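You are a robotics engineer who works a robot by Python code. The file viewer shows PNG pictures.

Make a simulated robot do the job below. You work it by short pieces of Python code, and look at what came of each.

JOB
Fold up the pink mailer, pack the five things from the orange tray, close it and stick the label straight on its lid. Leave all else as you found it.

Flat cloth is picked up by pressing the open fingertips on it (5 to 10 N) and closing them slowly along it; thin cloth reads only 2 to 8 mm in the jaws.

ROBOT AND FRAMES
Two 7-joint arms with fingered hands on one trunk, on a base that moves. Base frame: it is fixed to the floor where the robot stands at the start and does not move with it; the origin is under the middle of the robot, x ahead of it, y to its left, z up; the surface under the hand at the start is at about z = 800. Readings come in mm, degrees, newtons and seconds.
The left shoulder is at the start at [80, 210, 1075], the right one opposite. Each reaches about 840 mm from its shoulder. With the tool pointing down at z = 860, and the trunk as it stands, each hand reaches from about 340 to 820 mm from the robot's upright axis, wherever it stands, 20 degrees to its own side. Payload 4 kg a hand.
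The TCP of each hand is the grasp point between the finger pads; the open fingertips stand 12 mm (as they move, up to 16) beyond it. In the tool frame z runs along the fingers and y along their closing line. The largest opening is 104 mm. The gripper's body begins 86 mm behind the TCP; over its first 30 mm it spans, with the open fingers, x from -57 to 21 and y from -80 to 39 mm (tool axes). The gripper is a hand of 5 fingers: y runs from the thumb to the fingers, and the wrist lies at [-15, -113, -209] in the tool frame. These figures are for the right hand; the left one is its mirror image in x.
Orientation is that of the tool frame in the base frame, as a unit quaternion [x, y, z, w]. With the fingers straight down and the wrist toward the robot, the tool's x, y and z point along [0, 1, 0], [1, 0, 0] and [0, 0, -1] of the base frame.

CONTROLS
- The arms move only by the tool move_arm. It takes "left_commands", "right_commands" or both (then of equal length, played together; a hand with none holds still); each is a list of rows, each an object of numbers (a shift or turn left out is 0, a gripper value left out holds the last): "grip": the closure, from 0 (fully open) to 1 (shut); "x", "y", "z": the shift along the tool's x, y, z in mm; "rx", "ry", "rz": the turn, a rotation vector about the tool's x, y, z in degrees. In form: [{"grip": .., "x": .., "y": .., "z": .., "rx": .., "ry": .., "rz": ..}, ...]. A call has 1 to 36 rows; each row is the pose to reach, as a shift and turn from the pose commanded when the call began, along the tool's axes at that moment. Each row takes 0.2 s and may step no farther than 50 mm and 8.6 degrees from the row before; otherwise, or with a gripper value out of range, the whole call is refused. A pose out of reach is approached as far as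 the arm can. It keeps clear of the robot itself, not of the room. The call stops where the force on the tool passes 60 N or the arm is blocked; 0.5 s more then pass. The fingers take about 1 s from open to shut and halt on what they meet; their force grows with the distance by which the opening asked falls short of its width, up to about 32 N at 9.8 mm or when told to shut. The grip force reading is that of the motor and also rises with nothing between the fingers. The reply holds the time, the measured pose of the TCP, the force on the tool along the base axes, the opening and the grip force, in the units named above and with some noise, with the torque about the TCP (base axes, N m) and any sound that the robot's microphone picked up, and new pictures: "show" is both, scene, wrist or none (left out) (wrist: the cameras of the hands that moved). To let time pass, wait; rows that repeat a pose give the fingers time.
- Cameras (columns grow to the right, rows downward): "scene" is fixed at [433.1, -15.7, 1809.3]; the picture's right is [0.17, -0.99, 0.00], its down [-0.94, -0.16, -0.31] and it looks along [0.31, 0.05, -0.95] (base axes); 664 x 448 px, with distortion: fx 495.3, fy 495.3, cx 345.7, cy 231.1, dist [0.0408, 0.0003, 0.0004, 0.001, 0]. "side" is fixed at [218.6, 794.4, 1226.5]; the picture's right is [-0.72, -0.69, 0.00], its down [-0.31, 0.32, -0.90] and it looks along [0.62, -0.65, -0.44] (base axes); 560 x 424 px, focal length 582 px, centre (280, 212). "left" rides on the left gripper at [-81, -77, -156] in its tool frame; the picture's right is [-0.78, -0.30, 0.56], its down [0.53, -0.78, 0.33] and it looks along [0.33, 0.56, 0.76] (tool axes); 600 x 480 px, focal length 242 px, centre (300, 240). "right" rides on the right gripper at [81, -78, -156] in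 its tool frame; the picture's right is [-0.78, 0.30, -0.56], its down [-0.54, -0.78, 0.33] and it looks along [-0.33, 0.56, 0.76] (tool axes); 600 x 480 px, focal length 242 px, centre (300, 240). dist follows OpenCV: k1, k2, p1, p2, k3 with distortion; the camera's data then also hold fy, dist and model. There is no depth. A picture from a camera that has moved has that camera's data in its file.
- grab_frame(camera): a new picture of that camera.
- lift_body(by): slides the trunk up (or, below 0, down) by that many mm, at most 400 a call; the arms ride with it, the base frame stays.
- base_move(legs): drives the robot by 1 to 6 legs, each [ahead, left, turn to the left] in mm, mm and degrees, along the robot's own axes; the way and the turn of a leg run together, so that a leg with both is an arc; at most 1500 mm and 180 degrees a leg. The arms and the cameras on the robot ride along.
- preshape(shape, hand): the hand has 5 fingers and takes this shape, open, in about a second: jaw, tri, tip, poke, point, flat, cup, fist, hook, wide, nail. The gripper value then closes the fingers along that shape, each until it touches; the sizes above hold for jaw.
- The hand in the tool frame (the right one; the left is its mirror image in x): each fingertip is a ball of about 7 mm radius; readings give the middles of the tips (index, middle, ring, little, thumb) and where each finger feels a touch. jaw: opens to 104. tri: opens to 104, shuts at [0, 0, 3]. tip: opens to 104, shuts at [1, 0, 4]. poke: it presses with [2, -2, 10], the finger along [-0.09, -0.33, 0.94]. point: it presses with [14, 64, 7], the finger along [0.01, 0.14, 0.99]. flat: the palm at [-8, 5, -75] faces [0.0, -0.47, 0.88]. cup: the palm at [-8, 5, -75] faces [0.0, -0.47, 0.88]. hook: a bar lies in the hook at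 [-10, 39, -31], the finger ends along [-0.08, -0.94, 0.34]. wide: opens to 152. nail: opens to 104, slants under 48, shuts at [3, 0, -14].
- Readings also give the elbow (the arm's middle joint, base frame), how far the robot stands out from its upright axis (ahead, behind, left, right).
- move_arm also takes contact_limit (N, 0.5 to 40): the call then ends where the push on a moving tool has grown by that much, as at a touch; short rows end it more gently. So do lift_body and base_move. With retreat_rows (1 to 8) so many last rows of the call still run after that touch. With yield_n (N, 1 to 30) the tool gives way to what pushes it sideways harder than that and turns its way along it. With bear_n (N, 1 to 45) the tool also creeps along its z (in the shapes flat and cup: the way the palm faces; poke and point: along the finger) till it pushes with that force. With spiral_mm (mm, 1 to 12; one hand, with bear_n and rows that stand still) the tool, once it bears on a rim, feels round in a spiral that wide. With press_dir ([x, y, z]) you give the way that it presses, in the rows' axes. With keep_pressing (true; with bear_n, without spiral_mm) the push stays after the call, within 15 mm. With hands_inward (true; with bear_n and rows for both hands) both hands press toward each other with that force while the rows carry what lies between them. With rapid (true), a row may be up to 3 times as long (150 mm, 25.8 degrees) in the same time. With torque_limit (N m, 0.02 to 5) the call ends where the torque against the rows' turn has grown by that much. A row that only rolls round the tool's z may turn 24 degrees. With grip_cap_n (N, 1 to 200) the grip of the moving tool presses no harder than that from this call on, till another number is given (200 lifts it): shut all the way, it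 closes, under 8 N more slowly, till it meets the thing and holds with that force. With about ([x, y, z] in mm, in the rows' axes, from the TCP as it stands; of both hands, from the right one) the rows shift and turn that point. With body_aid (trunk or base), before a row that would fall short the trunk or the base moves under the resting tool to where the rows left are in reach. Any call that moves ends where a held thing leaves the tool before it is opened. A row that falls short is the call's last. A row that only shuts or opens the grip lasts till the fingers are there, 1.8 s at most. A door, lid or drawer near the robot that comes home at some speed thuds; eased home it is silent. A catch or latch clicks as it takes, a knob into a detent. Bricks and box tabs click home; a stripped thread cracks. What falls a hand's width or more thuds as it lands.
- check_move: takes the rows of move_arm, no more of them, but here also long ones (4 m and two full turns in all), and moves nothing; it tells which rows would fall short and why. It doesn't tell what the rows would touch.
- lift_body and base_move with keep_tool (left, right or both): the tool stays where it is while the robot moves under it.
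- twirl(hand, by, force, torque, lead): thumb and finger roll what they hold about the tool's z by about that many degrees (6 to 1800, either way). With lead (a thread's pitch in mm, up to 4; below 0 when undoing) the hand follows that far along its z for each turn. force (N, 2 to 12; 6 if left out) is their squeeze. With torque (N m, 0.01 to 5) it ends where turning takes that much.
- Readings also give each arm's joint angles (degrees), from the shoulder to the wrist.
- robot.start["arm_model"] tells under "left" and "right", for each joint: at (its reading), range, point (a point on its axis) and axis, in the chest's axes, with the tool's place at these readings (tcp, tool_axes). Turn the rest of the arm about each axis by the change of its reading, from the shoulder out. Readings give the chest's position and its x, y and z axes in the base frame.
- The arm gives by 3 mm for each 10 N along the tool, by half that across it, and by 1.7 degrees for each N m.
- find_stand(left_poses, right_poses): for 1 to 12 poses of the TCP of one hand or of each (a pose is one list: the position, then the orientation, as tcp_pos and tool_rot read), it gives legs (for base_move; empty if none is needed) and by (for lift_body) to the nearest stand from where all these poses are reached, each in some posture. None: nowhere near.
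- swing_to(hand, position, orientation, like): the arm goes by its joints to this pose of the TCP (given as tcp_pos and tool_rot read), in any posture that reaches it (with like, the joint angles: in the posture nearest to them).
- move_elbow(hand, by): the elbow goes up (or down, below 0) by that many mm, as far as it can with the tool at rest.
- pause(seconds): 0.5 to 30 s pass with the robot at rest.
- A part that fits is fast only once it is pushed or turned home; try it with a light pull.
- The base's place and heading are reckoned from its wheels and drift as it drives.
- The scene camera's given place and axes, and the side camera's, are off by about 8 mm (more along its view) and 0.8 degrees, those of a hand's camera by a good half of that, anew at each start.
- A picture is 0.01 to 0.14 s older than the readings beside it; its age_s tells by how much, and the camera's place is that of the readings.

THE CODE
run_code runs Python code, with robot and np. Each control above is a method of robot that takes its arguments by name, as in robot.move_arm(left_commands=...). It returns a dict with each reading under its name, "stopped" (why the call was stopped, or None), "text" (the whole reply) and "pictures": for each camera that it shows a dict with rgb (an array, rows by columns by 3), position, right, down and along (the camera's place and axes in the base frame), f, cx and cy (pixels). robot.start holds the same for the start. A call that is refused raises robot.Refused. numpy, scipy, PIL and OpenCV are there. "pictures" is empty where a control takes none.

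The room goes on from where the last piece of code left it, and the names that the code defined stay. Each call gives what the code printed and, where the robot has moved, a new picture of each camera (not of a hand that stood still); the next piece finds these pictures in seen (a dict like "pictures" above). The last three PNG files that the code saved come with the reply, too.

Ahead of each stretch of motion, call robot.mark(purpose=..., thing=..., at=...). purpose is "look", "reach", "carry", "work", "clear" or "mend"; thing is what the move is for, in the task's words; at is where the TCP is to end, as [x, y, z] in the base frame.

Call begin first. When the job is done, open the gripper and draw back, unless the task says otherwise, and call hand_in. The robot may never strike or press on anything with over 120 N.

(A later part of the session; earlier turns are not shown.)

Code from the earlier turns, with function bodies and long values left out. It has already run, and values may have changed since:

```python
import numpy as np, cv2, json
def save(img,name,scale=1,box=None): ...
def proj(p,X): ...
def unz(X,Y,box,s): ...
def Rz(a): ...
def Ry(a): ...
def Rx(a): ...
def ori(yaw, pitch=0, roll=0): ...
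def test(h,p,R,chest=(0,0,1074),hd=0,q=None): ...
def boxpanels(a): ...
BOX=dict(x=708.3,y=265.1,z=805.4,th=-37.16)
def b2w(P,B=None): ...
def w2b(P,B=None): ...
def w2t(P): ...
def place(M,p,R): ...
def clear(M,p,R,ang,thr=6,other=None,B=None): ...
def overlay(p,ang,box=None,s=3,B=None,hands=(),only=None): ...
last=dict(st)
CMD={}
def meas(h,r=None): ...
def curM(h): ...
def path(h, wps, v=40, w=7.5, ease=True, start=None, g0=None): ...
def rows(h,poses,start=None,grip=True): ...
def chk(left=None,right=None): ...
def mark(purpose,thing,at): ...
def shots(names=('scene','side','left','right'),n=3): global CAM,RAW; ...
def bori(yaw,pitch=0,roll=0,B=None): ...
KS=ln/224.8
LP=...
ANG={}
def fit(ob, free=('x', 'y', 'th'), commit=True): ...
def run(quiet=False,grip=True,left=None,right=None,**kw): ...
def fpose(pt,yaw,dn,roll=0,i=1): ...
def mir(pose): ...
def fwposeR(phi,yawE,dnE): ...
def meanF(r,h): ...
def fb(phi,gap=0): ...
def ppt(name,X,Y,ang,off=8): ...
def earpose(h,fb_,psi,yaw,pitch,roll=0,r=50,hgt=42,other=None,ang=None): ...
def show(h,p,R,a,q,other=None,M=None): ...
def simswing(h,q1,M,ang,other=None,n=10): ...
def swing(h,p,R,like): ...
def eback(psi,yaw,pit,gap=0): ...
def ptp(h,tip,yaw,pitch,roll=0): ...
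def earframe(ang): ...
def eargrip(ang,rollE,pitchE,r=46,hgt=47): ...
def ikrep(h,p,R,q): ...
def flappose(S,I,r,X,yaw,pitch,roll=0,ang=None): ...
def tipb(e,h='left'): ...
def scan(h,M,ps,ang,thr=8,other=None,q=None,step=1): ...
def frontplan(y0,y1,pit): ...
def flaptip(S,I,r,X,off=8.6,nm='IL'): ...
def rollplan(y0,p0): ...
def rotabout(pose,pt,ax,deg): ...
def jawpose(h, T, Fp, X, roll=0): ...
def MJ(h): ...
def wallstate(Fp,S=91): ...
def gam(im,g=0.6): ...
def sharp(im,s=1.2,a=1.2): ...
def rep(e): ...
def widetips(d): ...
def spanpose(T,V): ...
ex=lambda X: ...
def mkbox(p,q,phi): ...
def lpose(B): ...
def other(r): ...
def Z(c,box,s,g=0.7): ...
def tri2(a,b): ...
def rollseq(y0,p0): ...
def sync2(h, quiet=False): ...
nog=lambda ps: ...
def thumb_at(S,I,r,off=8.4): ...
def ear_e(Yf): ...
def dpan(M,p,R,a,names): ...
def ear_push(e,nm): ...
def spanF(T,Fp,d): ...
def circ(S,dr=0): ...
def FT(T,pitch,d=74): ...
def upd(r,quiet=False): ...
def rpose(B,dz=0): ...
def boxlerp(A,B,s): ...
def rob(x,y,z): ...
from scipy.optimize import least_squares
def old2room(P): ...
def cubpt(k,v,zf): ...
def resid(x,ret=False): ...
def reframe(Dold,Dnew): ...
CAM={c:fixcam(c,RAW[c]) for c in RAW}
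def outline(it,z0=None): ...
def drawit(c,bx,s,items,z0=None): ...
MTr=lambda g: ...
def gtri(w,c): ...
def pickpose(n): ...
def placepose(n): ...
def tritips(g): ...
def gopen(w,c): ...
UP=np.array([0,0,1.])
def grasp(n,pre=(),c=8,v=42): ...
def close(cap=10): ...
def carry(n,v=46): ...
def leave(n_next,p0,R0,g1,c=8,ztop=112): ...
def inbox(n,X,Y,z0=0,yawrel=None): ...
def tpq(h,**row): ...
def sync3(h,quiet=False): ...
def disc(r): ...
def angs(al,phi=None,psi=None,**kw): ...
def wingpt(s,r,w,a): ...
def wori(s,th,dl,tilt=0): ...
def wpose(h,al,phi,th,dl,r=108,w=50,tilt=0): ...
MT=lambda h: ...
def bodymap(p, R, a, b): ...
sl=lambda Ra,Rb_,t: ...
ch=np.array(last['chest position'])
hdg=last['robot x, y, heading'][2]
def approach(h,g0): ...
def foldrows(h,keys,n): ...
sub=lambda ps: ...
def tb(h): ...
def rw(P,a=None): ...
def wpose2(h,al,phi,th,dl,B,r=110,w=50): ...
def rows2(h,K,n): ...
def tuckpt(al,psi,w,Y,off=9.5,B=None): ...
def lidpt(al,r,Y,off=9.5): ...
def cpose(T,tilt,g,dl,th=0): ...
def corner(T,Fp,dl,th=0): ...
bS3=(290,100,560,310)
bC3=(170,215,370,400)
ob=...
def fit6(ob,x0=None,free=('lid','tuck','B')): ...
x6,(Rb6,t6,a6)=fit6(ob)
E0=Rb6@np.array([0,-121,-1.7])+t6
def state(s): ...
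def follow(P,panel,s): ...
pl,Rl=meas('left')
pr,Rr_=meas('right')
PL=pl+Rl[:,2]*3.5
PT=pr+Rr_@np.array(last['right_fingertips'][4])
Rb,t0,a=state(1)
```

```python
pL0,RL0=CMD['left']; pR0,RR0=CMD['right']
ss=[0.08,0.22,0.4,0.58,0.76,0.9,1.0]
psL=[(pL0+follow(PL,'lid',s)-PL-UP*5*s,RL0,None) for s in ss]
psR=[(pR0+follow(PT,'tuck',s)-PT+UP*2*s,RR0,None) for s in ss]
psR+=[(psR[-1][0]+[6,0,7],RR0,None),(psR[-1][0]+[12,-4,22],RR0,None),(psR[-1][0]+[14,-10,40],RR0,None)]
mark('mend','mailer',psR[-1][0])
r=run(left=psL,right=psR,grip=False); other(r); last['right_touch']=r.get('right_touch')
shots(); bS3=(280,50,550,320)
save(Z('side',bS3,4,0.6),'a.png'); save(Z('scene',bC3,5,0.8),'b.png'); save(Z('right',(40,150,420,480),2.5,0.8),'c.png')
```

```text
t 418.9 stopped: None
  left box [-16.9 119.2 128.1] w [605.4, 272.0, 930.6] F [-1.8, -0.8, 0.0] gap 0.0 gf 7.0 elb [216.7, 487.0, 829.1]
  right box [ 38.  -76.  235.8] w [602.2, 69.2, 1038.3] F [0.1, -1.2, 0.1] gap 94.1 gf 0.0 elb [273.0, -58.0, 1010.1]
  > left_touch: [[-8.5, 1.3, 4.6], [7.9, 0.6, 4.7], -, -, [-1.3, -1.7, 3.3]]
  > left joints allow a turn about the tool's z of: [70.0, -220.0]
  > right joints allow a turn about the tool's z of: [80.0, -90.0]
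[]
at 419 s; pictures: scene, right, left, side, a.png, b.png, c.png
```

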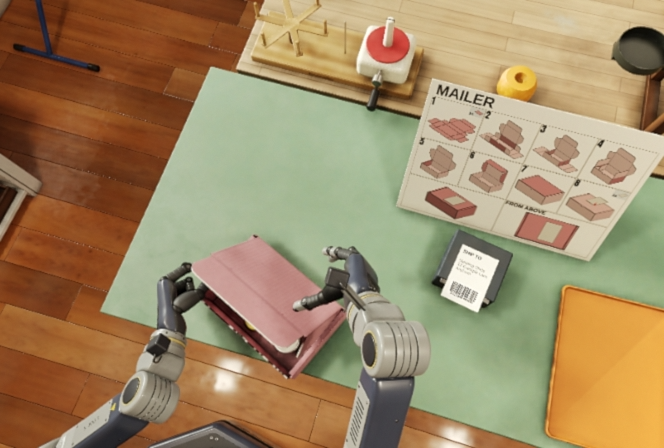

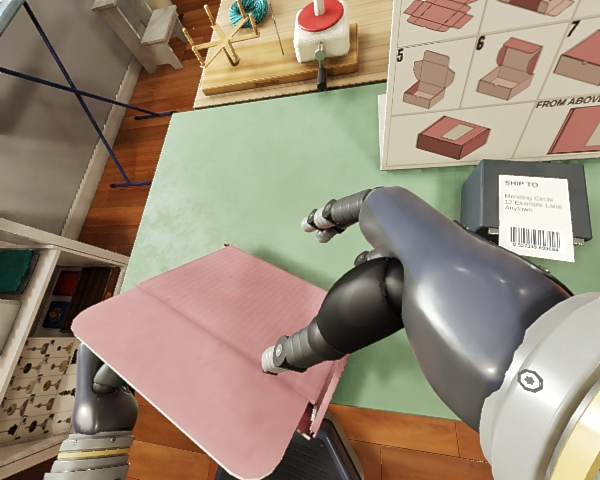

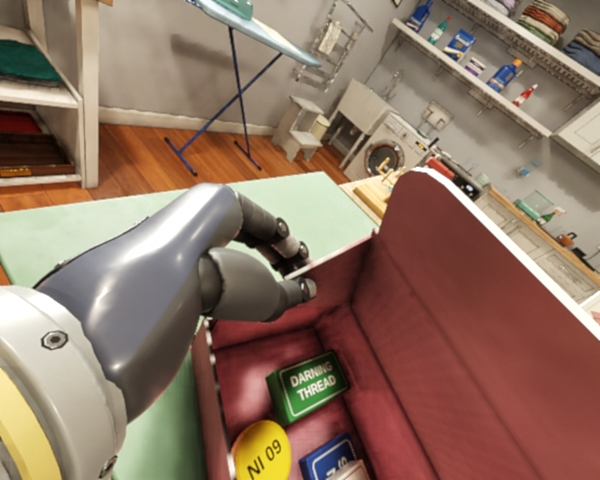

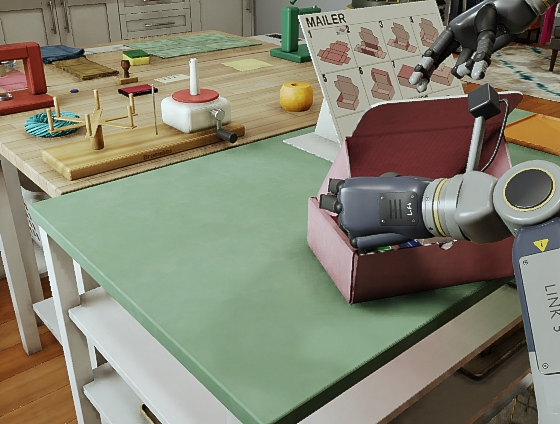

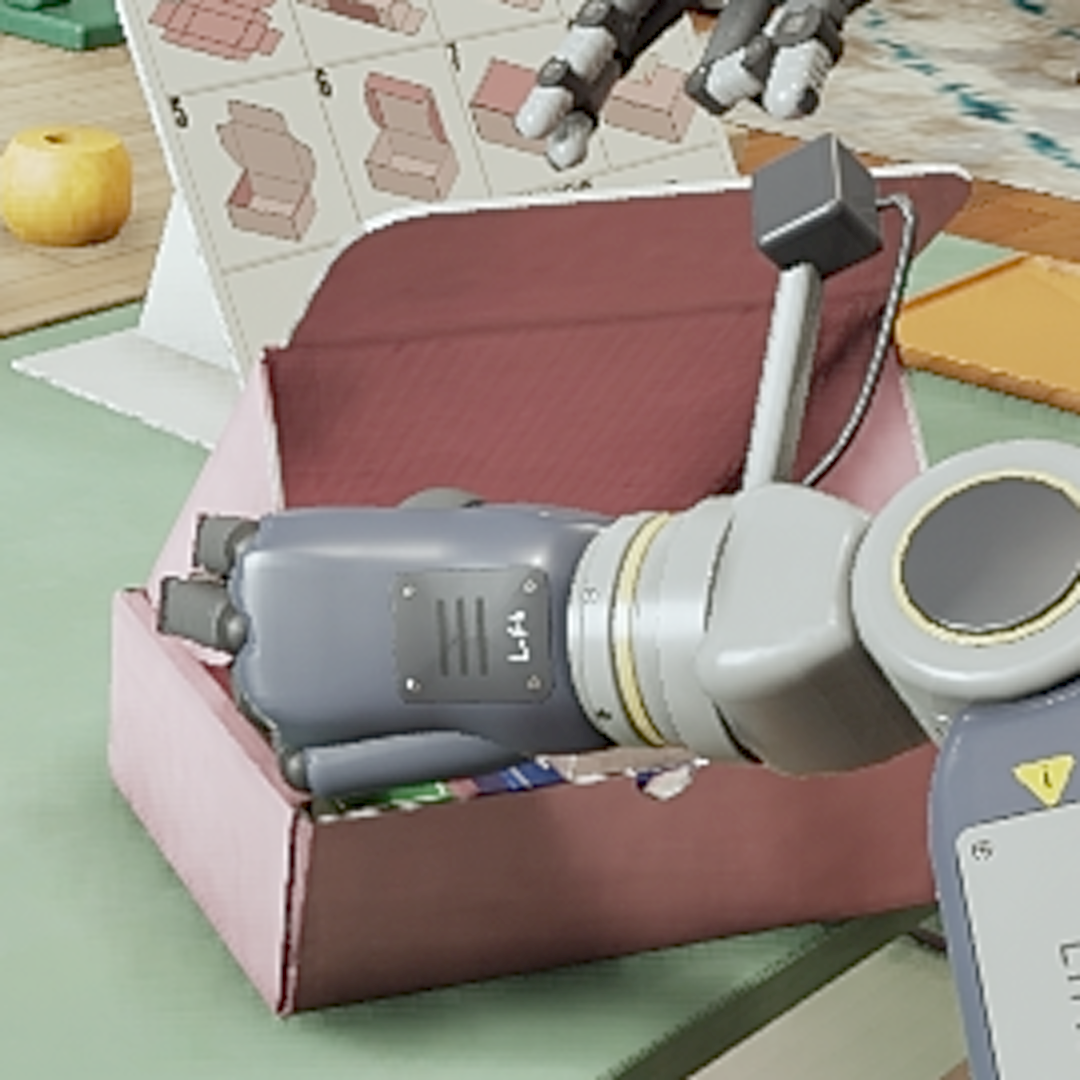

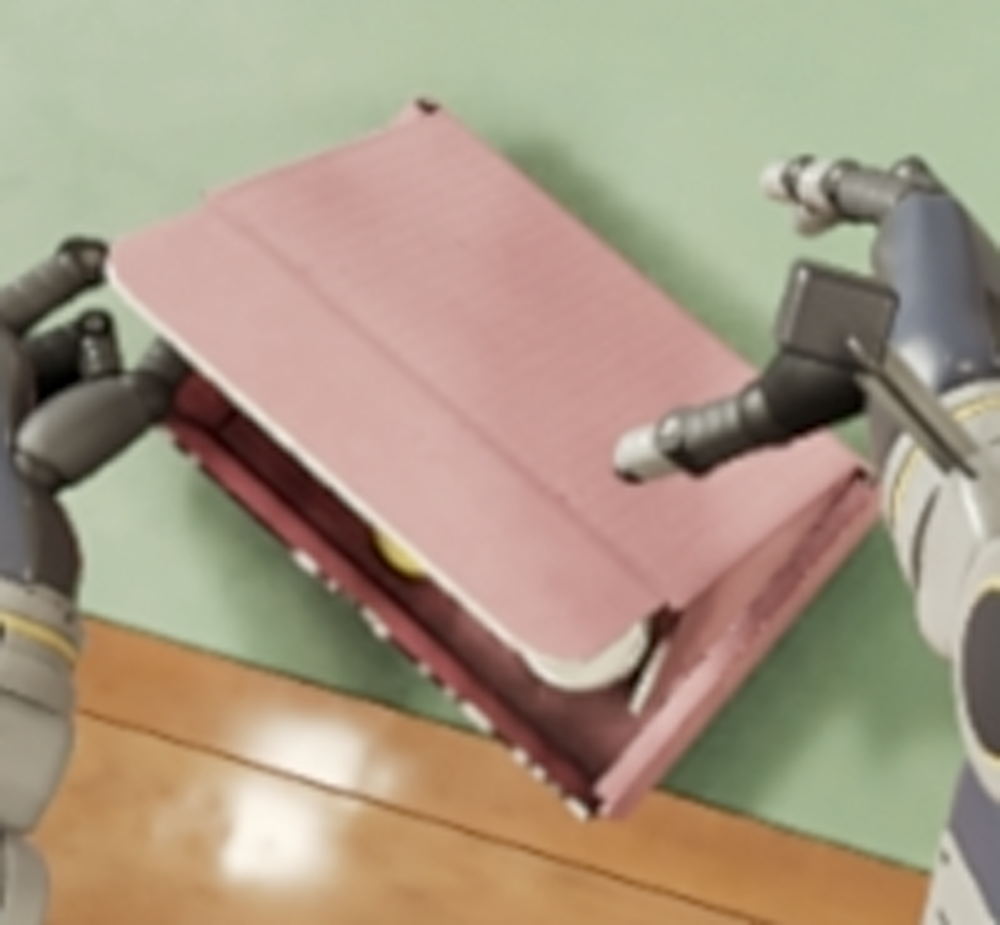

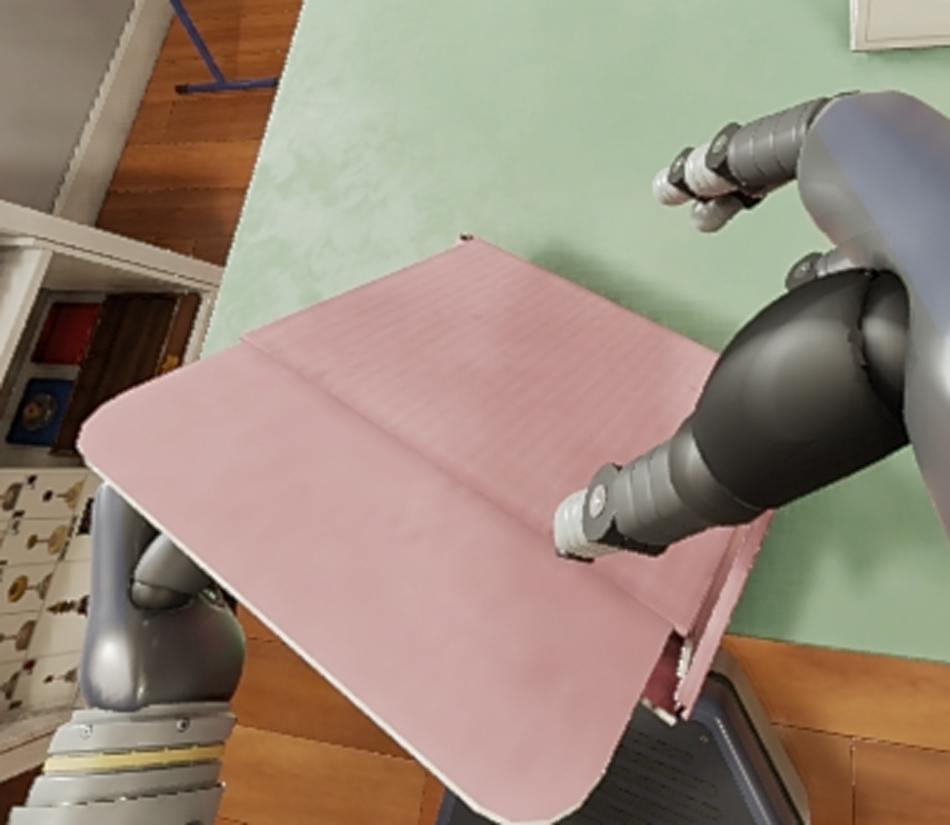

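```python
ANG.update(tuck=0,lid=180-ANG['B']-52); BOX.update(x=584.7,y=158.3,th=-28)
ob=[('side',bS3,4,{'cFL':(280,1014),'cBL':(110,772),'sBL':(116,592),'lidL':(263,350),'fL':(313,818),'hL':(146,590)}),
    ('scene',bC3,5,{'lidL':(204,194),'lidR':(680,607),'hL':(440,110),'hR':(860,468),'fR':(585,815),'sFR':(617,820),'tLc':(112,280),'tRc':(522,645),'wR':(636,708)}),
    ('right',(40,150,420,480),2.5,{'lidL':(240,338),'lidR':(688,634),'hL':(474,238),'fR':(675,722)})]
x6b,_=fit6(ob)
fit(ob,('x','y','th','B','lid','F','tuck','wR'),commit=True); print('alpha',180-ANG['B']-ANG['lid'])
print([np.round(w2t(b2w(np.r_[c,0]))[0],1) for c in((-78,121),(-78,-121))])
T=tb('left'); print(np.round(rw(T[[0,1,4]]),1).tolist())
save(overlay(CAM['side'],ANG,bS3,4),'a.png'); save(overlay(CAM['left'],ANG,(140,90,600,480),2,only=['wR','wL','lid','tuck','F','PL','PR']),'b.png')
```

```text
[577.3 158.5 802.1 -29.1   0.2  -0.1  37.8  -4.6  89.7] res [0.6 0.2 0.8 1.5 0.2 1.1 0.8 1.2 0.5 0.7 0.4 2.8 5.1 5.6 2.5 1.7 1.2 0.4 0.6]
{'x': 576.9, 'y': 159.2, 'th': -29.0, 'B': 88.6, 'lid': 38.9, 'F': 85.6, 'tuck': -5.1, 'wR': 86.8} res {'si:lidL': (1.6, 0.2), 'sc:sFR': (-3.1, -1.4), 'sc:tLc': (5.1, 2.1), 'sc:tRc': (-3.6, -5.5)}
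alpha 52.51466995624073
[np.float64(81.3), np.float64(-16.7)]
left tips [[-22.0, 118.7, 135.0], [-28.9, 119.3, 119.3], [-26.2, 105.3, 126.4]] F box [-1.2 -1.6  0. ] touch [[-8.5, 1.3, 4.6], [7.9, 0.6, 4.7], None, None, [-1.3, -1.7, 3.3]]
[[111.2, 43.1, 118.7], [103.0, 58.1, 119.3], [107.0, 51.7, 105.3]]
at 419 s; pictures: a.png, b.png
```

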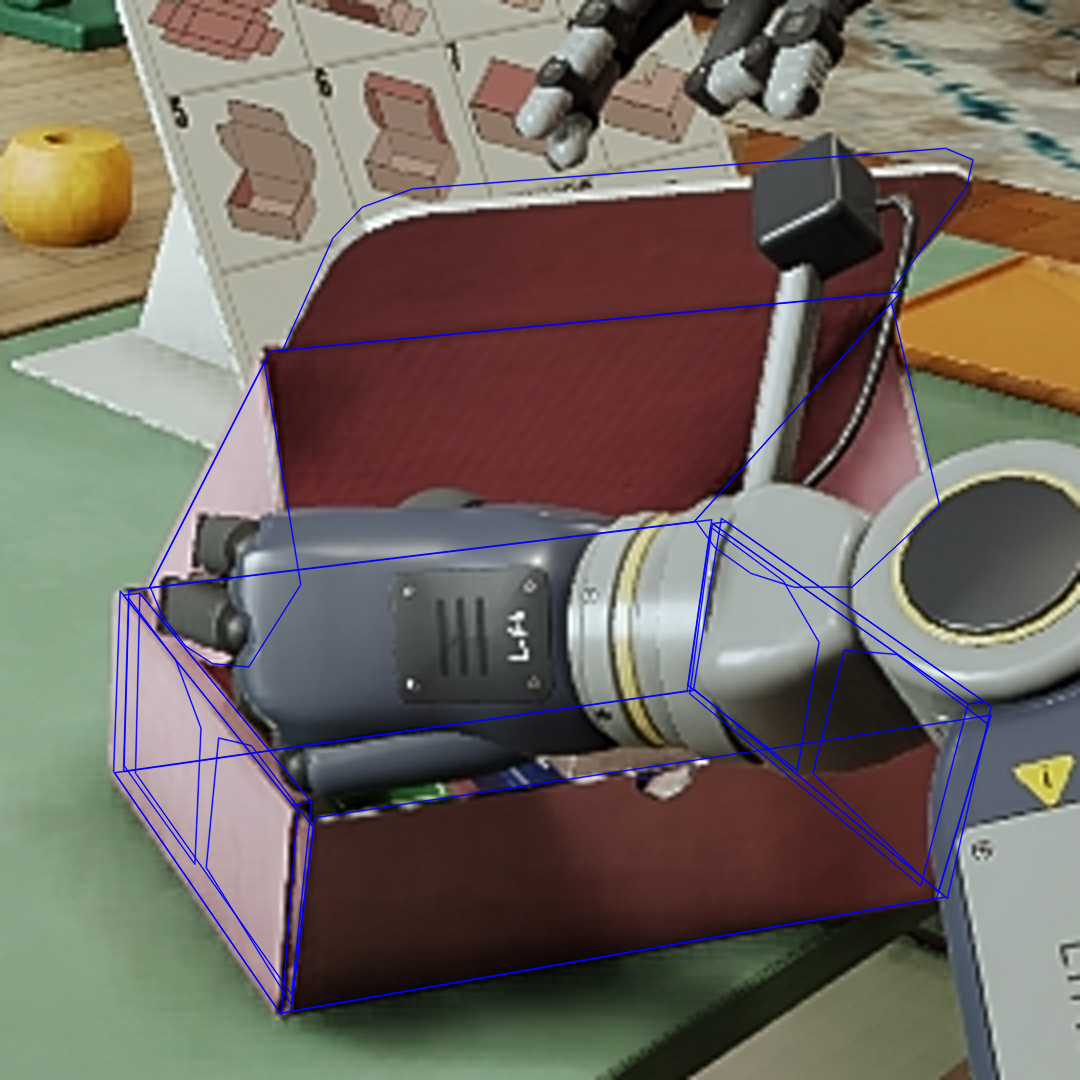

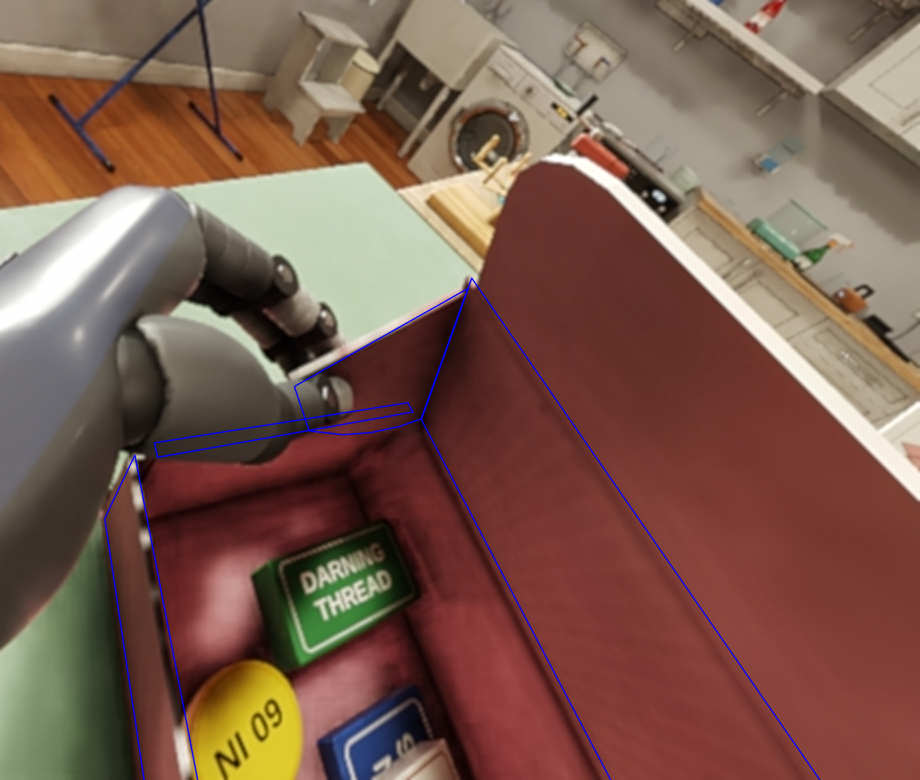

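```python
ANG['tuck']=3; sync3('left'); sync3('right')
B0=dict(BOX); B1=dict(BOX,x=612.,y=148.,th=-17.)
Bs=lambda s:{k:B0[k]+(B1[k]-B0[k])*s for k in B0}
GS=0.95; Ms=MTr(GS)
def pushpose(s,back=0):
    B=Bs(s); R=ori(-2+4*s,55,0); tip=b2w([-82.5-7-back,-60,42],B); return tip-R@tritips(GS)[1],R
pP,RP=pushpose(0,12); p0,R0=CMD['right']; print(w2b(p0),w2b(pP))
Wr=[(b2w([20,-160,240]),sl(R0,RP,0.12),0.35),(b2w([-90,-175,160]),sl(R0,RP,0.55),0.8),(b2w([-135,-95,65]),sl(R0,RP,0.95),GS),(pP,RP,GS,26)]
psA=path('right',Wr,v=44); print(len(psA))
ss=[0.0,0.12,0.3,0.5,0.7,0.88,1.0]
psR=[(*pushpose(s),GS) for s in ss]
pL0,RL0=CMD['left']; locL=w2b(pL0,B0)
psL=[(b2w(locL,Bs(s)),RL0,None) for s in ss]
oth=place(curM('left'),*meas('left'))
chk(right=psA+psR,left=[(pL0,RL0,None)]*len(psA)+psL); q=scan('right',MTr,psA,ANG,thr=12,other=oth,step=3)
print(test('right',*psR[-1][:2],ch,hdg,q)[:3], psL[-1][0]-pL0)
```

```text
left cmd-meas [1.3 1.4 0.2] deg 0.28 cmd-record [-0.1 -0.  -0.1] 0.01
right cmd-meas [-0.4 -0.3 -0.6] deg 0.06 cmd-record [ 0.3 -0.1  0. ] 0.0
[ 65.6 -66.8 235.2] [-113.5  -55.5   36.7]
15
check: every row is in reach
left fingertips at the last pose, as now bent (base frame): [[628.0, 268.0, 938.0], [622.0, 271.0, 922.0], [558.0, 302.0, 932.0], [549.0, 306.0, 923.0], [617.0, 258.0, 929.0]]
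right fingertips at the last pose, as now bent (base frame): [[535.0, 136.0, 882.0], [535.0, 118.0, 882.0], [451.0, 99.0, 866.0], [446.0, 88.0, 867.0], [471.0, 125.0, 793.0]]
0 [56, -86, 236] [29, 75, -44, 70, 73, -86, 49]  
3 [-4, -163, 223] [57, 76, -62, 99, 80, -71, 51]  
6 [-71, -172, 174] [73, 54, -74, 128, 49, -65, 48]  
9 [-111, -137, 115] [82, 58, -123, 135, -22, -49, 86]  
12 [-129, -83, 57] [62, 50, -142, 118, -65, -70, 105]  
14 [-114, -55, 37] [57, 44, -137, 110, -69, -67, 105]  F-mf3:12
(array([  65.9,   42.9, -126.2,  104.1,  -71.4,  -44.3,  109.6]), np.float64(0.0), np.float64(0.0)) [10.7 -7.5  0. ]
at 419 s; pictures: scene, side
```

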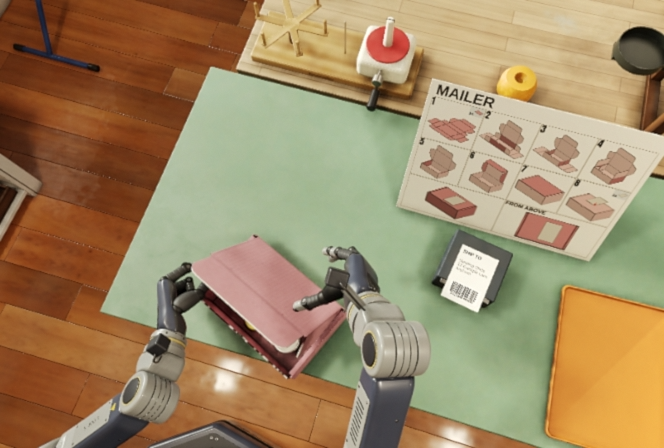

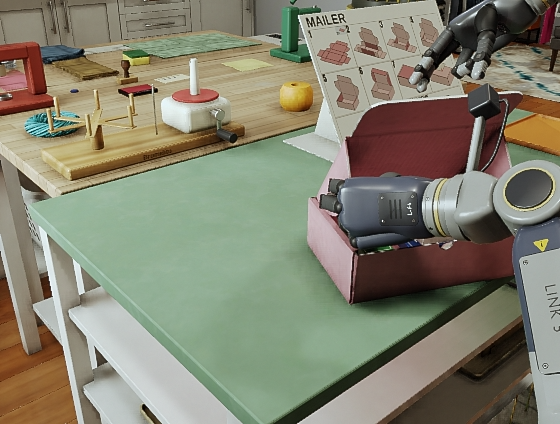

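```python
def fore(P,n=8): return np.array([np.r_[P[5]+(P[3]-P[5])*t,45] for t in np.linspace(0,1,n)])
def armS(h,p,R,g,q):
    q,e,ea,P=test(h,p,R,ch,hdg,q); return np.r_[place(MT(h)(g),p,R),fore(P)],q,e,ea,P
def mind(A,B): return round((np.linalg.norm(A[:,None,:3]-B[None,:,:3],axis=-1)-A[:,3,None]-B[None,:,3]).min())
SL0=armS('left',*meas('left'),0.97,np.array(last['left_joint angles']))[0]
SL1=armS('left',psL[-1][0],RL0,0.97,np.array(last['left_joint angles']))[0]
q0=np.array(last['right_joint angles'])
print('push')
for nm,R in [('y35p35',ori(20,35,0)),('y30p30r20',ori(10,30,20)),('y20p40r40',ori(-10,45,35)),('w52',wori(-1,40,30)),('w60',wori(-1,50,40))]:
    tip=b2w([-90,-80,42]); p=tip-R@tritips(GS)[1]; S,q,e,ea,P=armS('right',p,R,GS,np.array([45,40,-50,105,30,-65,50.]))
    print(nm,np.round(q).astype(int).tolist(),e,ea,'elb',np.round(P[3]),'left',mind(S,SL0),clear(Ms,p,R,ANG,8))
print('tuck')
for yaw,pit,rol in [(25,78,0),(35,78,0),(45,75,0),(35,78,'r30'),(35,78,'r60'),(35,80,'r90')]:
    R=bori(yaw,pit,0,B1)
    if rol: R=R@Rz(float(rol[1:]))
    q=np.array([45,40,-50,105,30,-65,50.]); out=[]
    for X,z in((-35,256),(-55,190)):
        p=b2w([X,-10,z],B1)-R@tritips(GS)[4]; S,q,e,ea,P=armS('right',p,R,GS,q); out.append((np.round(q).astype(int).tolist(),e,ea,'left',mind(S,SL1)))
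    print(yaw,pit,rol,'x axis',np.round(R[:,0],2),*out)
```

```text
push
y35p35 [85, 39, -117, 118, 22, -26, 13] 0.0 0.0 elb [-10. -86. 896.] left 104 F-mf2:-4 eFR-lf2:5 SR-lf2:5 PR-lf2:7 IR-lf2:8
y30p30r20 [57, -12, -53, 118, 37, -60, -26] 0.0 0.0 elb [ 11. 168. 834.] left 82 F-rf2:-9 eFR-rf2:-1 SR-lf2:-3 PR-lf2:-2 IR-rf1:-2
y20p40r40 [26, -28, -35, 115, 22, -10, -3] 0.0 0.0 elb [-74. 199. 868.] left 51 F-mf2:-5 eFR-rf1:5
w52 [41, -27, -61, 118, -46, -39, 94] 0.0 0.0 elb [-46. 215. 863.] left 39 F-ff2:-9 eFR-mf1:-2 SR-mf1:3 PR-ff1:5 IR-ff1:5
w60 [10, 6, -58, 114, -47, -86, 119] 0.0 0.0 elb [ 57.  77. 825.] left 10 F-ff2:-8 eFR-mf1:2 SR-mf1:7
tuck
25 78 0 x axis [-0.1  1.   0. ] ([21, 19, -45, 106, -35, -7, 47], np.float64(0.0), np.float64(0.0), 'left', -4) ([8, 5, -28, 103, -25, 8, 29], np.float64(0.0), np.float64(0.0), 'left', 3)
35 78 0 x axis [-0.3  0.9  0. ] ([39, 30, -64, 103, 3, 0, 26], np.float64(0.0), np.float64(0.0), 'left', 30) ([52, 21, -77, 101, -3, 12, 25], np.float64(0.0), np.float64(0.0), 'left', 35)
45 75 0 x axis [-0.5  0.9  0. ] ([48, 50, -80, 100, 38, 8, 14], np.float64(0.0), np.float64(0.0), 'left', 69) ([55, 43, -91, 98, 30, 17, 14], np.float64(0.0), np.float64(0.0), 'left', 67)
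35 78 r30 x axis [-0.2  0.9  0.5] ([12, 18, -36, 108, -39, -17, 76], np.float64(0.0), np.float64(0.0), 'left', 34) ([0, 5, -22, 104, -98, -6, 129], np.float64(0.0), np.float64(0.0), 'left', 1)
35 78 r60 x axis [0.  0.5 0.8] ([5, 23, -40, 110, -43, -47, 103], np.float64(0.0), np.float64(0.0), 'left', 44) ([4, 9, -37, 108, -59, -36, 114], np.float64(0.0), np.float64(0.0), 'left', 29)
35 80 r90 x axis [0.2 0.1 1. ] ([-8, 29, -29, 110, -35, -70, 120], np.float64(0.0), np.float64(0.0), 'left', 44) ([-14, 15, -23, 110, -46, -59, 126], np.float64(0.0), np.float64(0.0), 'left', 20)
at 419 s; pictures: none, as the robot has not moved
```

```python
from scipy.optimize import brentq
def touchX(R,g,idx,Y,z,B=None):
    Bk=dict(BOX)
    if B: BOX.update(B)
    f=lambda X: dpan(MTr(g),b2w([X,Y,z])-R@tritips(g)[idx],R,ANG,['F'])[0][0]-1.5
    X=-160
    while f(X)>0: X+=0.5
    p=b2w([X,Y,z])-R@tritips(g)[idx]; nm=dpan(MTr(g),p,R,ANG,['F'])[0][1]; c=clear(MTr(g),p,R,ANG,12); BOX.update(Bk); return p,X,nm,c
for nm,R,g,idx,Y in [('thumb',wori(-1,22,50),0.3,4,-100),('thumb2',wori(-1,30,60),0.2,4,-100),('shut y15',ori(15,20,0),GS,1,-80),('shut y30',ori(30,15,10),GS,1,-80),('shut y55',ori(55,10,-15),GS,1,-80)]:
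    for B in (B0,B1):
        p,X,fn,c=touchX(R,g,idx,Y,48,B); S,q,e,ea,P=armS('right',p,R,g,np.array([55,45,-60,105,40,-65,30.]))
        print(nm,X,fn,np.round(q).astype(int).tolist(),e,ea,'elb',np.round(P[3]),'left',mind(S,SL0),c)
```

```text
thumb -94.0 th2 [48, 8, -63, 119, -3, -71, 66] 0.0 0.0 elb [ 45.  65. 826.] left 95 F-th2:1 eFR-ff3:0 eBR-ff3:10 SR-ff3:-4 PR-ff3:9 IR-ff3:4
thumb -92.0 th3 [43, 22, -58, 108, 7, -68, 71] 0.0 0.0 elb [ 85.   4. 843.] left 130 F-th3:1 eFR-th2:4 SR-th2:9 PR-th2:12 IR-th2:11
thumb2 -95.0 th2 [32, 19, -59, 117, -11, -89, 80] 0.0 0.0 elb [ 93.  22. 838.] left 75 F-th2:1 eFR-th2:5 SR-th2:9 PR-th2:10 IR-th2:10
thumb2 -93.0 th2 [33, 30, -56, 106, -2, -85, 81] 0.0 0.0 elb [126. -15. 858.] left 109 F-th2:1 eFR-th2:5 SR-th2:10 PR-th2:11 IR-th2:11
shut y15 -99.5 mf2 [69, 22, -93, 123, 20, -62, 5] 0.0 0.0 elb [ 37. -13. 846.] left 57 F-mf2:1
shut y15 -101.0 mf2 [58, 29, -78, 114, 30, -60, 2] 0.0 0.0 elb [ 66. -40. 859.] left 63 F-mf2:1
shut y30 -103.0 mf2 [61, 36, -78, 113, 57, -65, -7] 0.0 0.0 elb [ 67. -72. 879.] left 99 F-mf2:1 eFR-rf2:12 wR-lf1:9 SR-lf2:10 PR-lf2:9 IR-lf2:10
shut y30 -104.5 mf2 [55, 43, -73, 102, 65, -62, -13] 0.0 0.0 elb [ 92. -96. 901.] left 119 F-mf2:1 PR-lf2:11
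shut y55 -91.5 mf3 [56, 48, -82, 111, 63, -62, -34] 0.0 0.0 elb [  94. -117.  922.] left 89 F-mf3:1
shut y55 -92.5 mf2 [52, 52, -77, 100, 71, -60, -42] 0.0 0.0 elb [ 115. -125.  938.] left 126 F-mf2:1
at 419 s; pictures: none, as the robot has not moved
```

```python
RP=ori(22,25,0)
pp=[touchX(RP,GS,1,-75,48,Bs(s))[0] for s in (0,1)]
nW=Rz(B0['th'])@np.array([-1.,0,0]); pP=pp[0]+nW*10
Wr=[(b2w([25,-160,238]),sl(R0,RP,0.15),0.35),(b2w([-85,-175,170]),sl(R0,RP,0.6),0.8),(pP+nW*14+UP*35+Rz(B0['th'])@np.array([0,-22,0]),sl(R0,RP,0.95),GS),(pP,RP,GS,26)]
psA=path('right',Wr,v=44); print(len(psA))
psR=[(pp[0]+(pp[1]-pp[0])*s,RP,GS) for s in ss]
chk(right=psA+psR,left=[(pL0,RL0,None)]*len(psA)+psL); q=scan('right',MTr,psA,ANG,thr=12,other=oth,step=3)
```

```text
13
check: every row is in reach
left fingertips at the last pose, as now bent (base frame): [[628.0, 268.0, 938.0], [622.0, 271.0, 922.0], [558.0, 302.0, 932.0], [549.0, 306.0, 923.0], [617.0, 258.0, 929.0]]
right fingertips at the last pose, as now bent (base frame): [[527.0, 138.0, 870.0], [534.0, 121.0, 870.0], [465.0, 76.0, 898.0], [465.0, 64.0, 902.0], [438.0, 92.0, 824.0]]
0 [57, -86, 236] [28, 75, -44, 69, 74, -86, 47]  
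3 [-2, -164, 222] [54, 77, -61, 92, 88, -75, 39]  
6 [-77, -174, 175] [69, 65, -68, 117, 76, -68, 28]  
9 [-125, -115, 101] [74, 41, -89, 129, 44, -60, 13]  
12 [-121, -77, 48] [73, 42, -106, 122, 27, -43, 16]  F-rf1:11
at 419 s; pictures: scene, side
```

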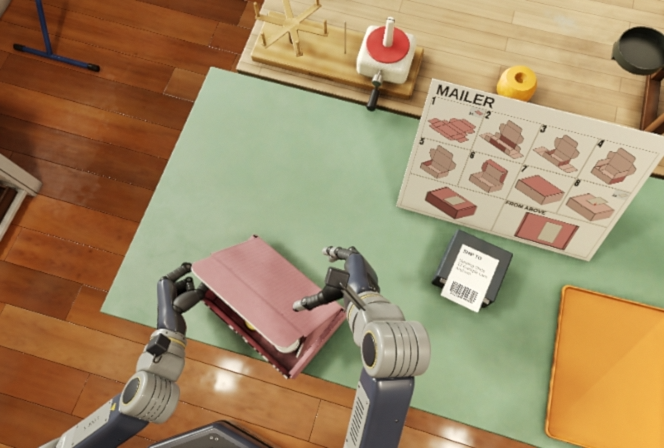

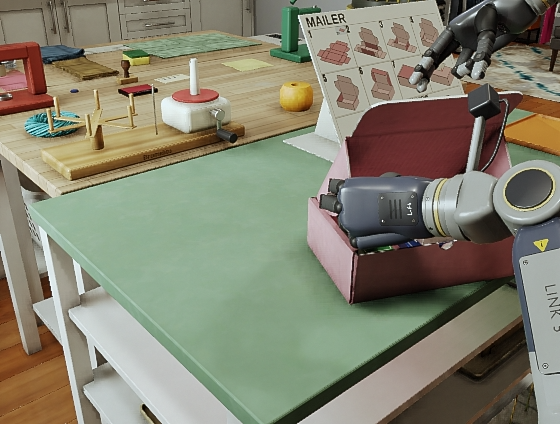

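```python
RP=ori(8,22,0)
tt=[touchX(RP,GS,1,-75,46,Bs(s)) for s in (0,1)]; print([t[1:] for t in tt]); pp=[t[0] for t in tt]
pP=pp[0]+nW*10
Wr=[(b2w([25,-160,238]),sl(R0,RP,0.15),0.35),(b2w([-85,-175,170]),sl(R0,RP,0.6),0.8),(pP+nW*14+UP*35+Rz(B0['th'])@np.array([0,-22,0]),sl(R0,RP,0.95),GS),(pP,RP,GS,26)]
psA=path('right',Wr,v=44)
psR=[(pp[0]+(pp[1]-pp[0])*s,RP,GS) for s in ss]
c=robot.check_move(right_commands=rows('right',psA+psR))['text']; print(c[:80]); q=scan('right',MTr,psA,ANG,thr=9,other=oth,step=20)
if c.startswith('every row'):
    mark('mend','mailer',psR[-1][0])
    r=run(right=psA); other(r)
    if not r['bad']:
        r=run(right=nog(psR),left=psL,grip=False); other(r); tb('left')
        shots(); bC3=(170,205,380,390)
        save(overlay(CAM['side'],ANG,bS3,4,B=B1),'a.png'); save(overlay(CAM['scene'],ANG,bC3,5,B=B1,only=['wR','wL','lid','tuck','F','PL','PR']),'b.png')
```

```text
[(-100.0, np.str_('mf2'), 'F-mf2:1'), (-101.0, np.str_('mf2'), 'F-mf2:1')]
every row is in reach
right fingertips at the last pose, as now bent (base frame
0 [57, -86, 236] [29, 75, -44, 69, 74, -86, 48]  
t 421.8 stopped: None
  left box [-29.9 113.  128. ] w [605.6, 272.5, 930.5] F [0.8, -0.8, 1.9] gap 0.0 gf 6.9 elb [216.7, 487.0, 829.1]
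  right box [-124.6  -73.4   47.7] w [432.3, 155.4, 850.2] F [0.6, -0.3, 0.0] gap 4.2 gf 0.0 elb [7.5, 133.1, 827.4]
  > left_touch: [[-8.4, 0.9, 3.7], [8.2, 2.0, 4.1], -, -, [-1.0, -2.2, 3.2]]
  > right joints allow a turn about the tool's z of: [80.0, -220.0]
[]
t 423.7 stopped: None
  left box [-16.1 114.2 127.3] w [618.2, 266.9, 929.8] F [-0.1, 0.2, 1.2] gap 0.0 gf 6.6 elb [228.4, 477.7, 828.3]
  right box [-61.4 -85.9  46.5] w [481.5, 113.8, 849.0] F [-1.4, 1.1, 1.4] gap 5.0 gf 0.1 elb [54.0, 44.3, 830.2]
  > left_touch: [[-9.1, 2.6, 5.1], [7.1, 0.6, 5.8], -, -, [-0.1, -2.6, 1.3]]
  > right_touch: [-, [-10.9, 36.3, -11.9], -, -, -]
  > left joints allow a turn about the tool's z of: [70.0, -220.0]
  > right joints allow a turn about the tool's z of: [90.0, -220.0]
[]
left tips [[-8.4, 120.4, 134.2], [-15.2, 121.1, 118.5], [-12.8, 105.6, 127.2]] F box [-0.2  0.1  1.2] touch [[-9.1, 2.6, 5.1], [7.1, 0.6, 5.8], None, None, [-0.1, -2.6, 1.3]]
at 424 s; pictures: scene, right, left, side, a.png, b.png
```

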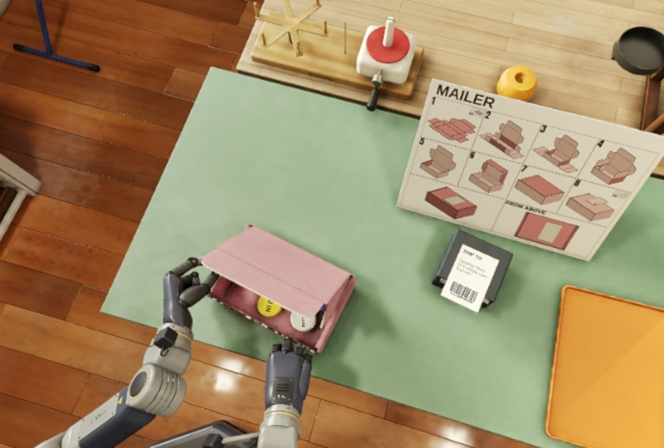

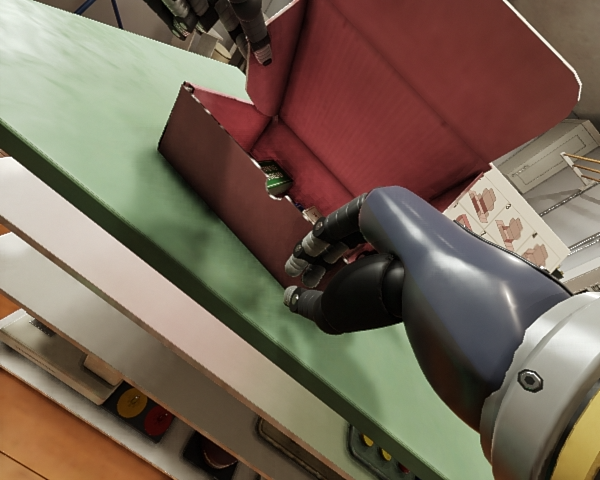

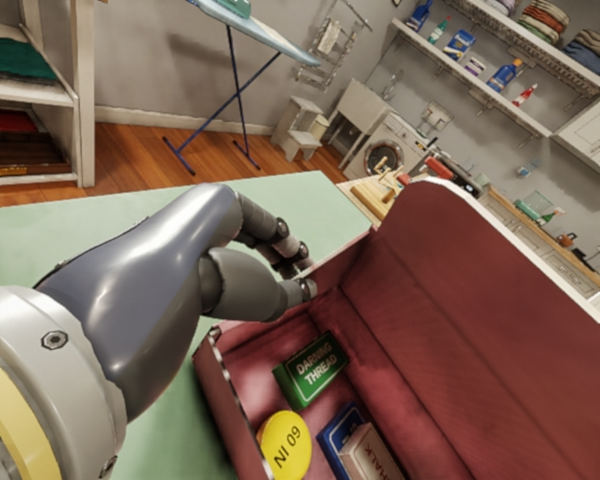

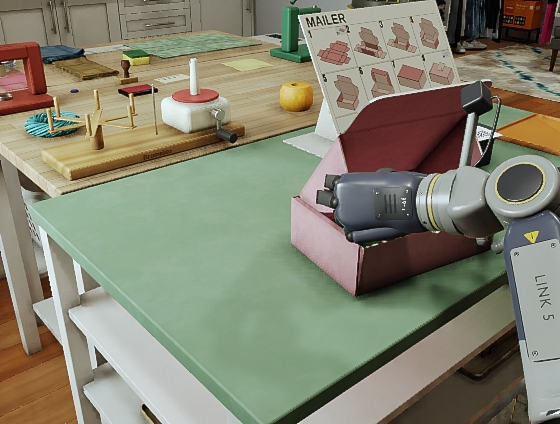

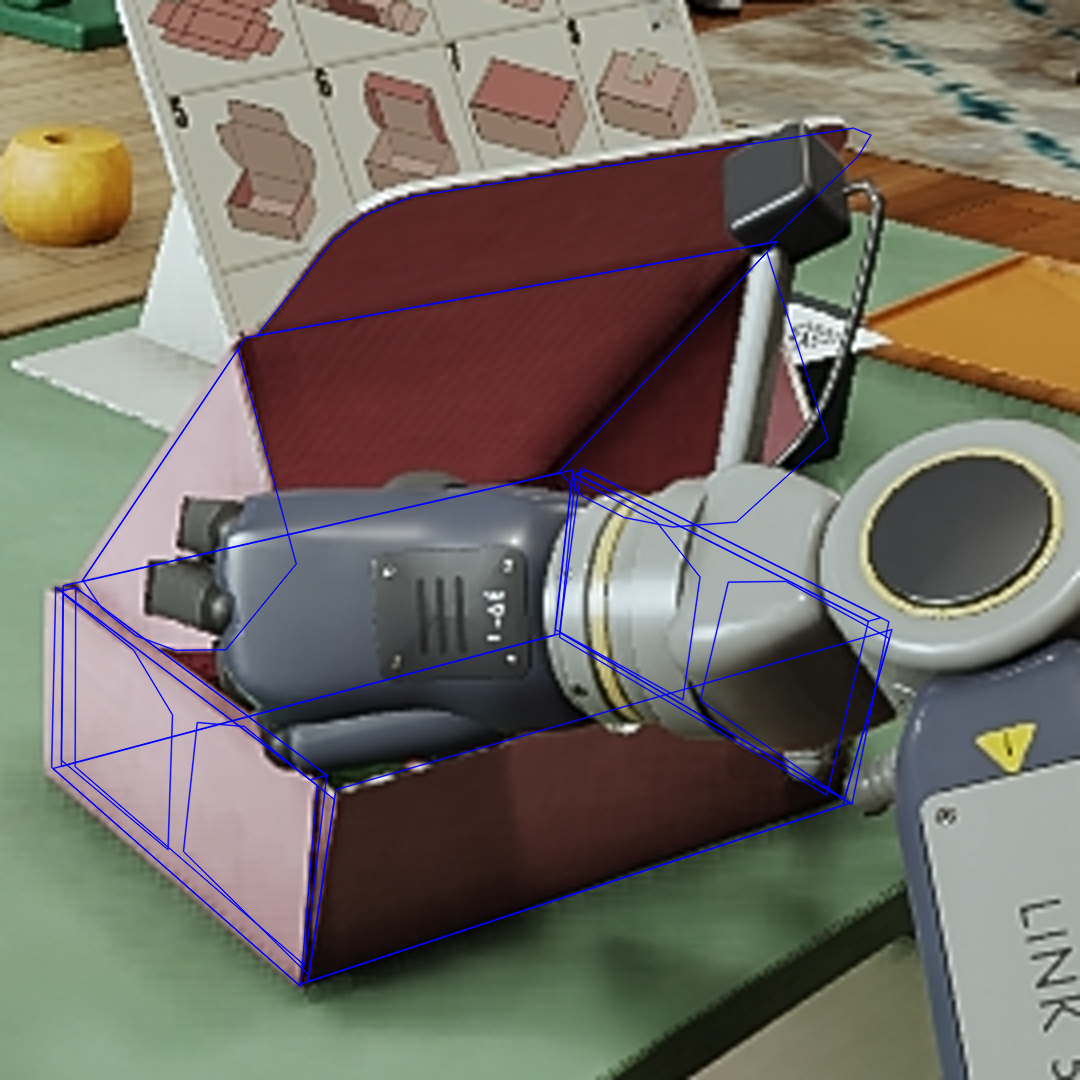

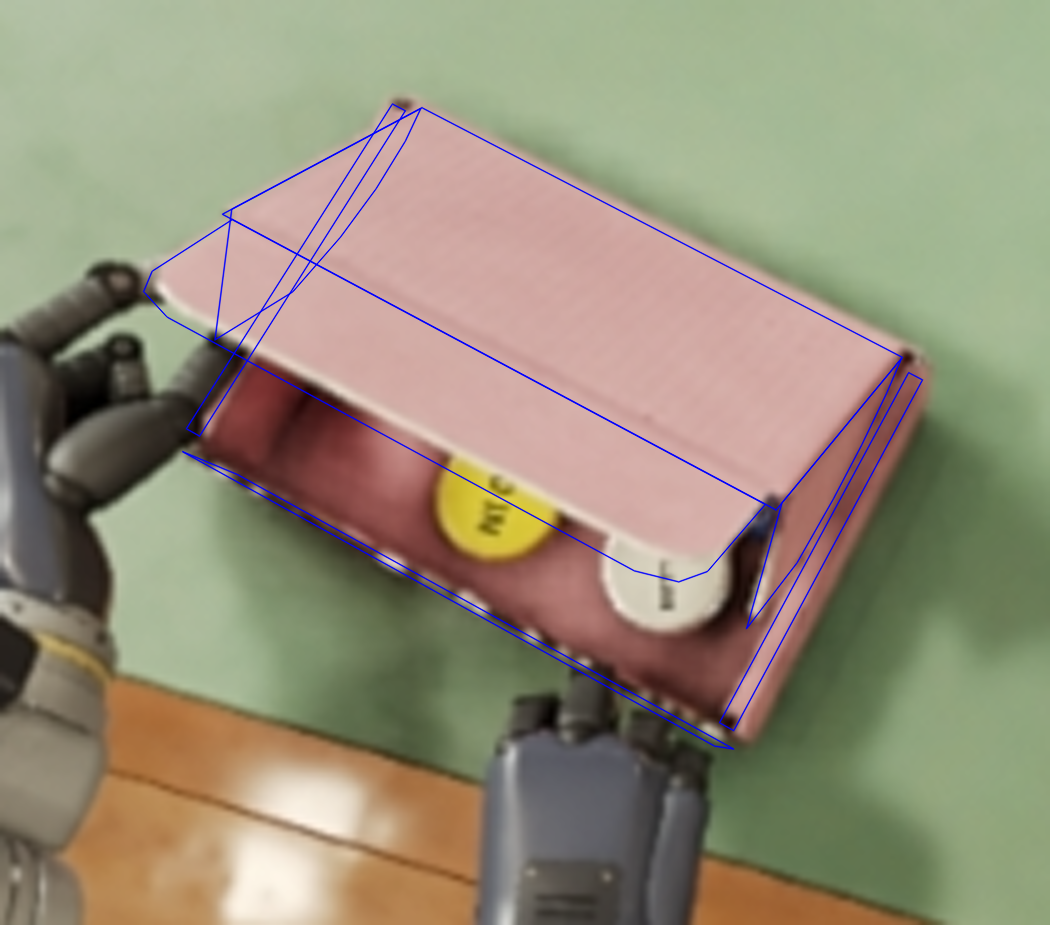

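```python
BOX.update(B1); BOX['th']=-16
bR2=(140,0,600,300); bL2=(170,160,600,480)
save(overlay(CAM['right'],ANG,bR2,2.5,only=['wR','wL','lid','tuck','F']),'a.png'); save(Z('right',bR2,2.5,0.6),'b.png'); save(Z('scene',bC3,5,0.8),'c.png')
```

```text
at 424 s; pictures: a.png, b.png, c.png
```

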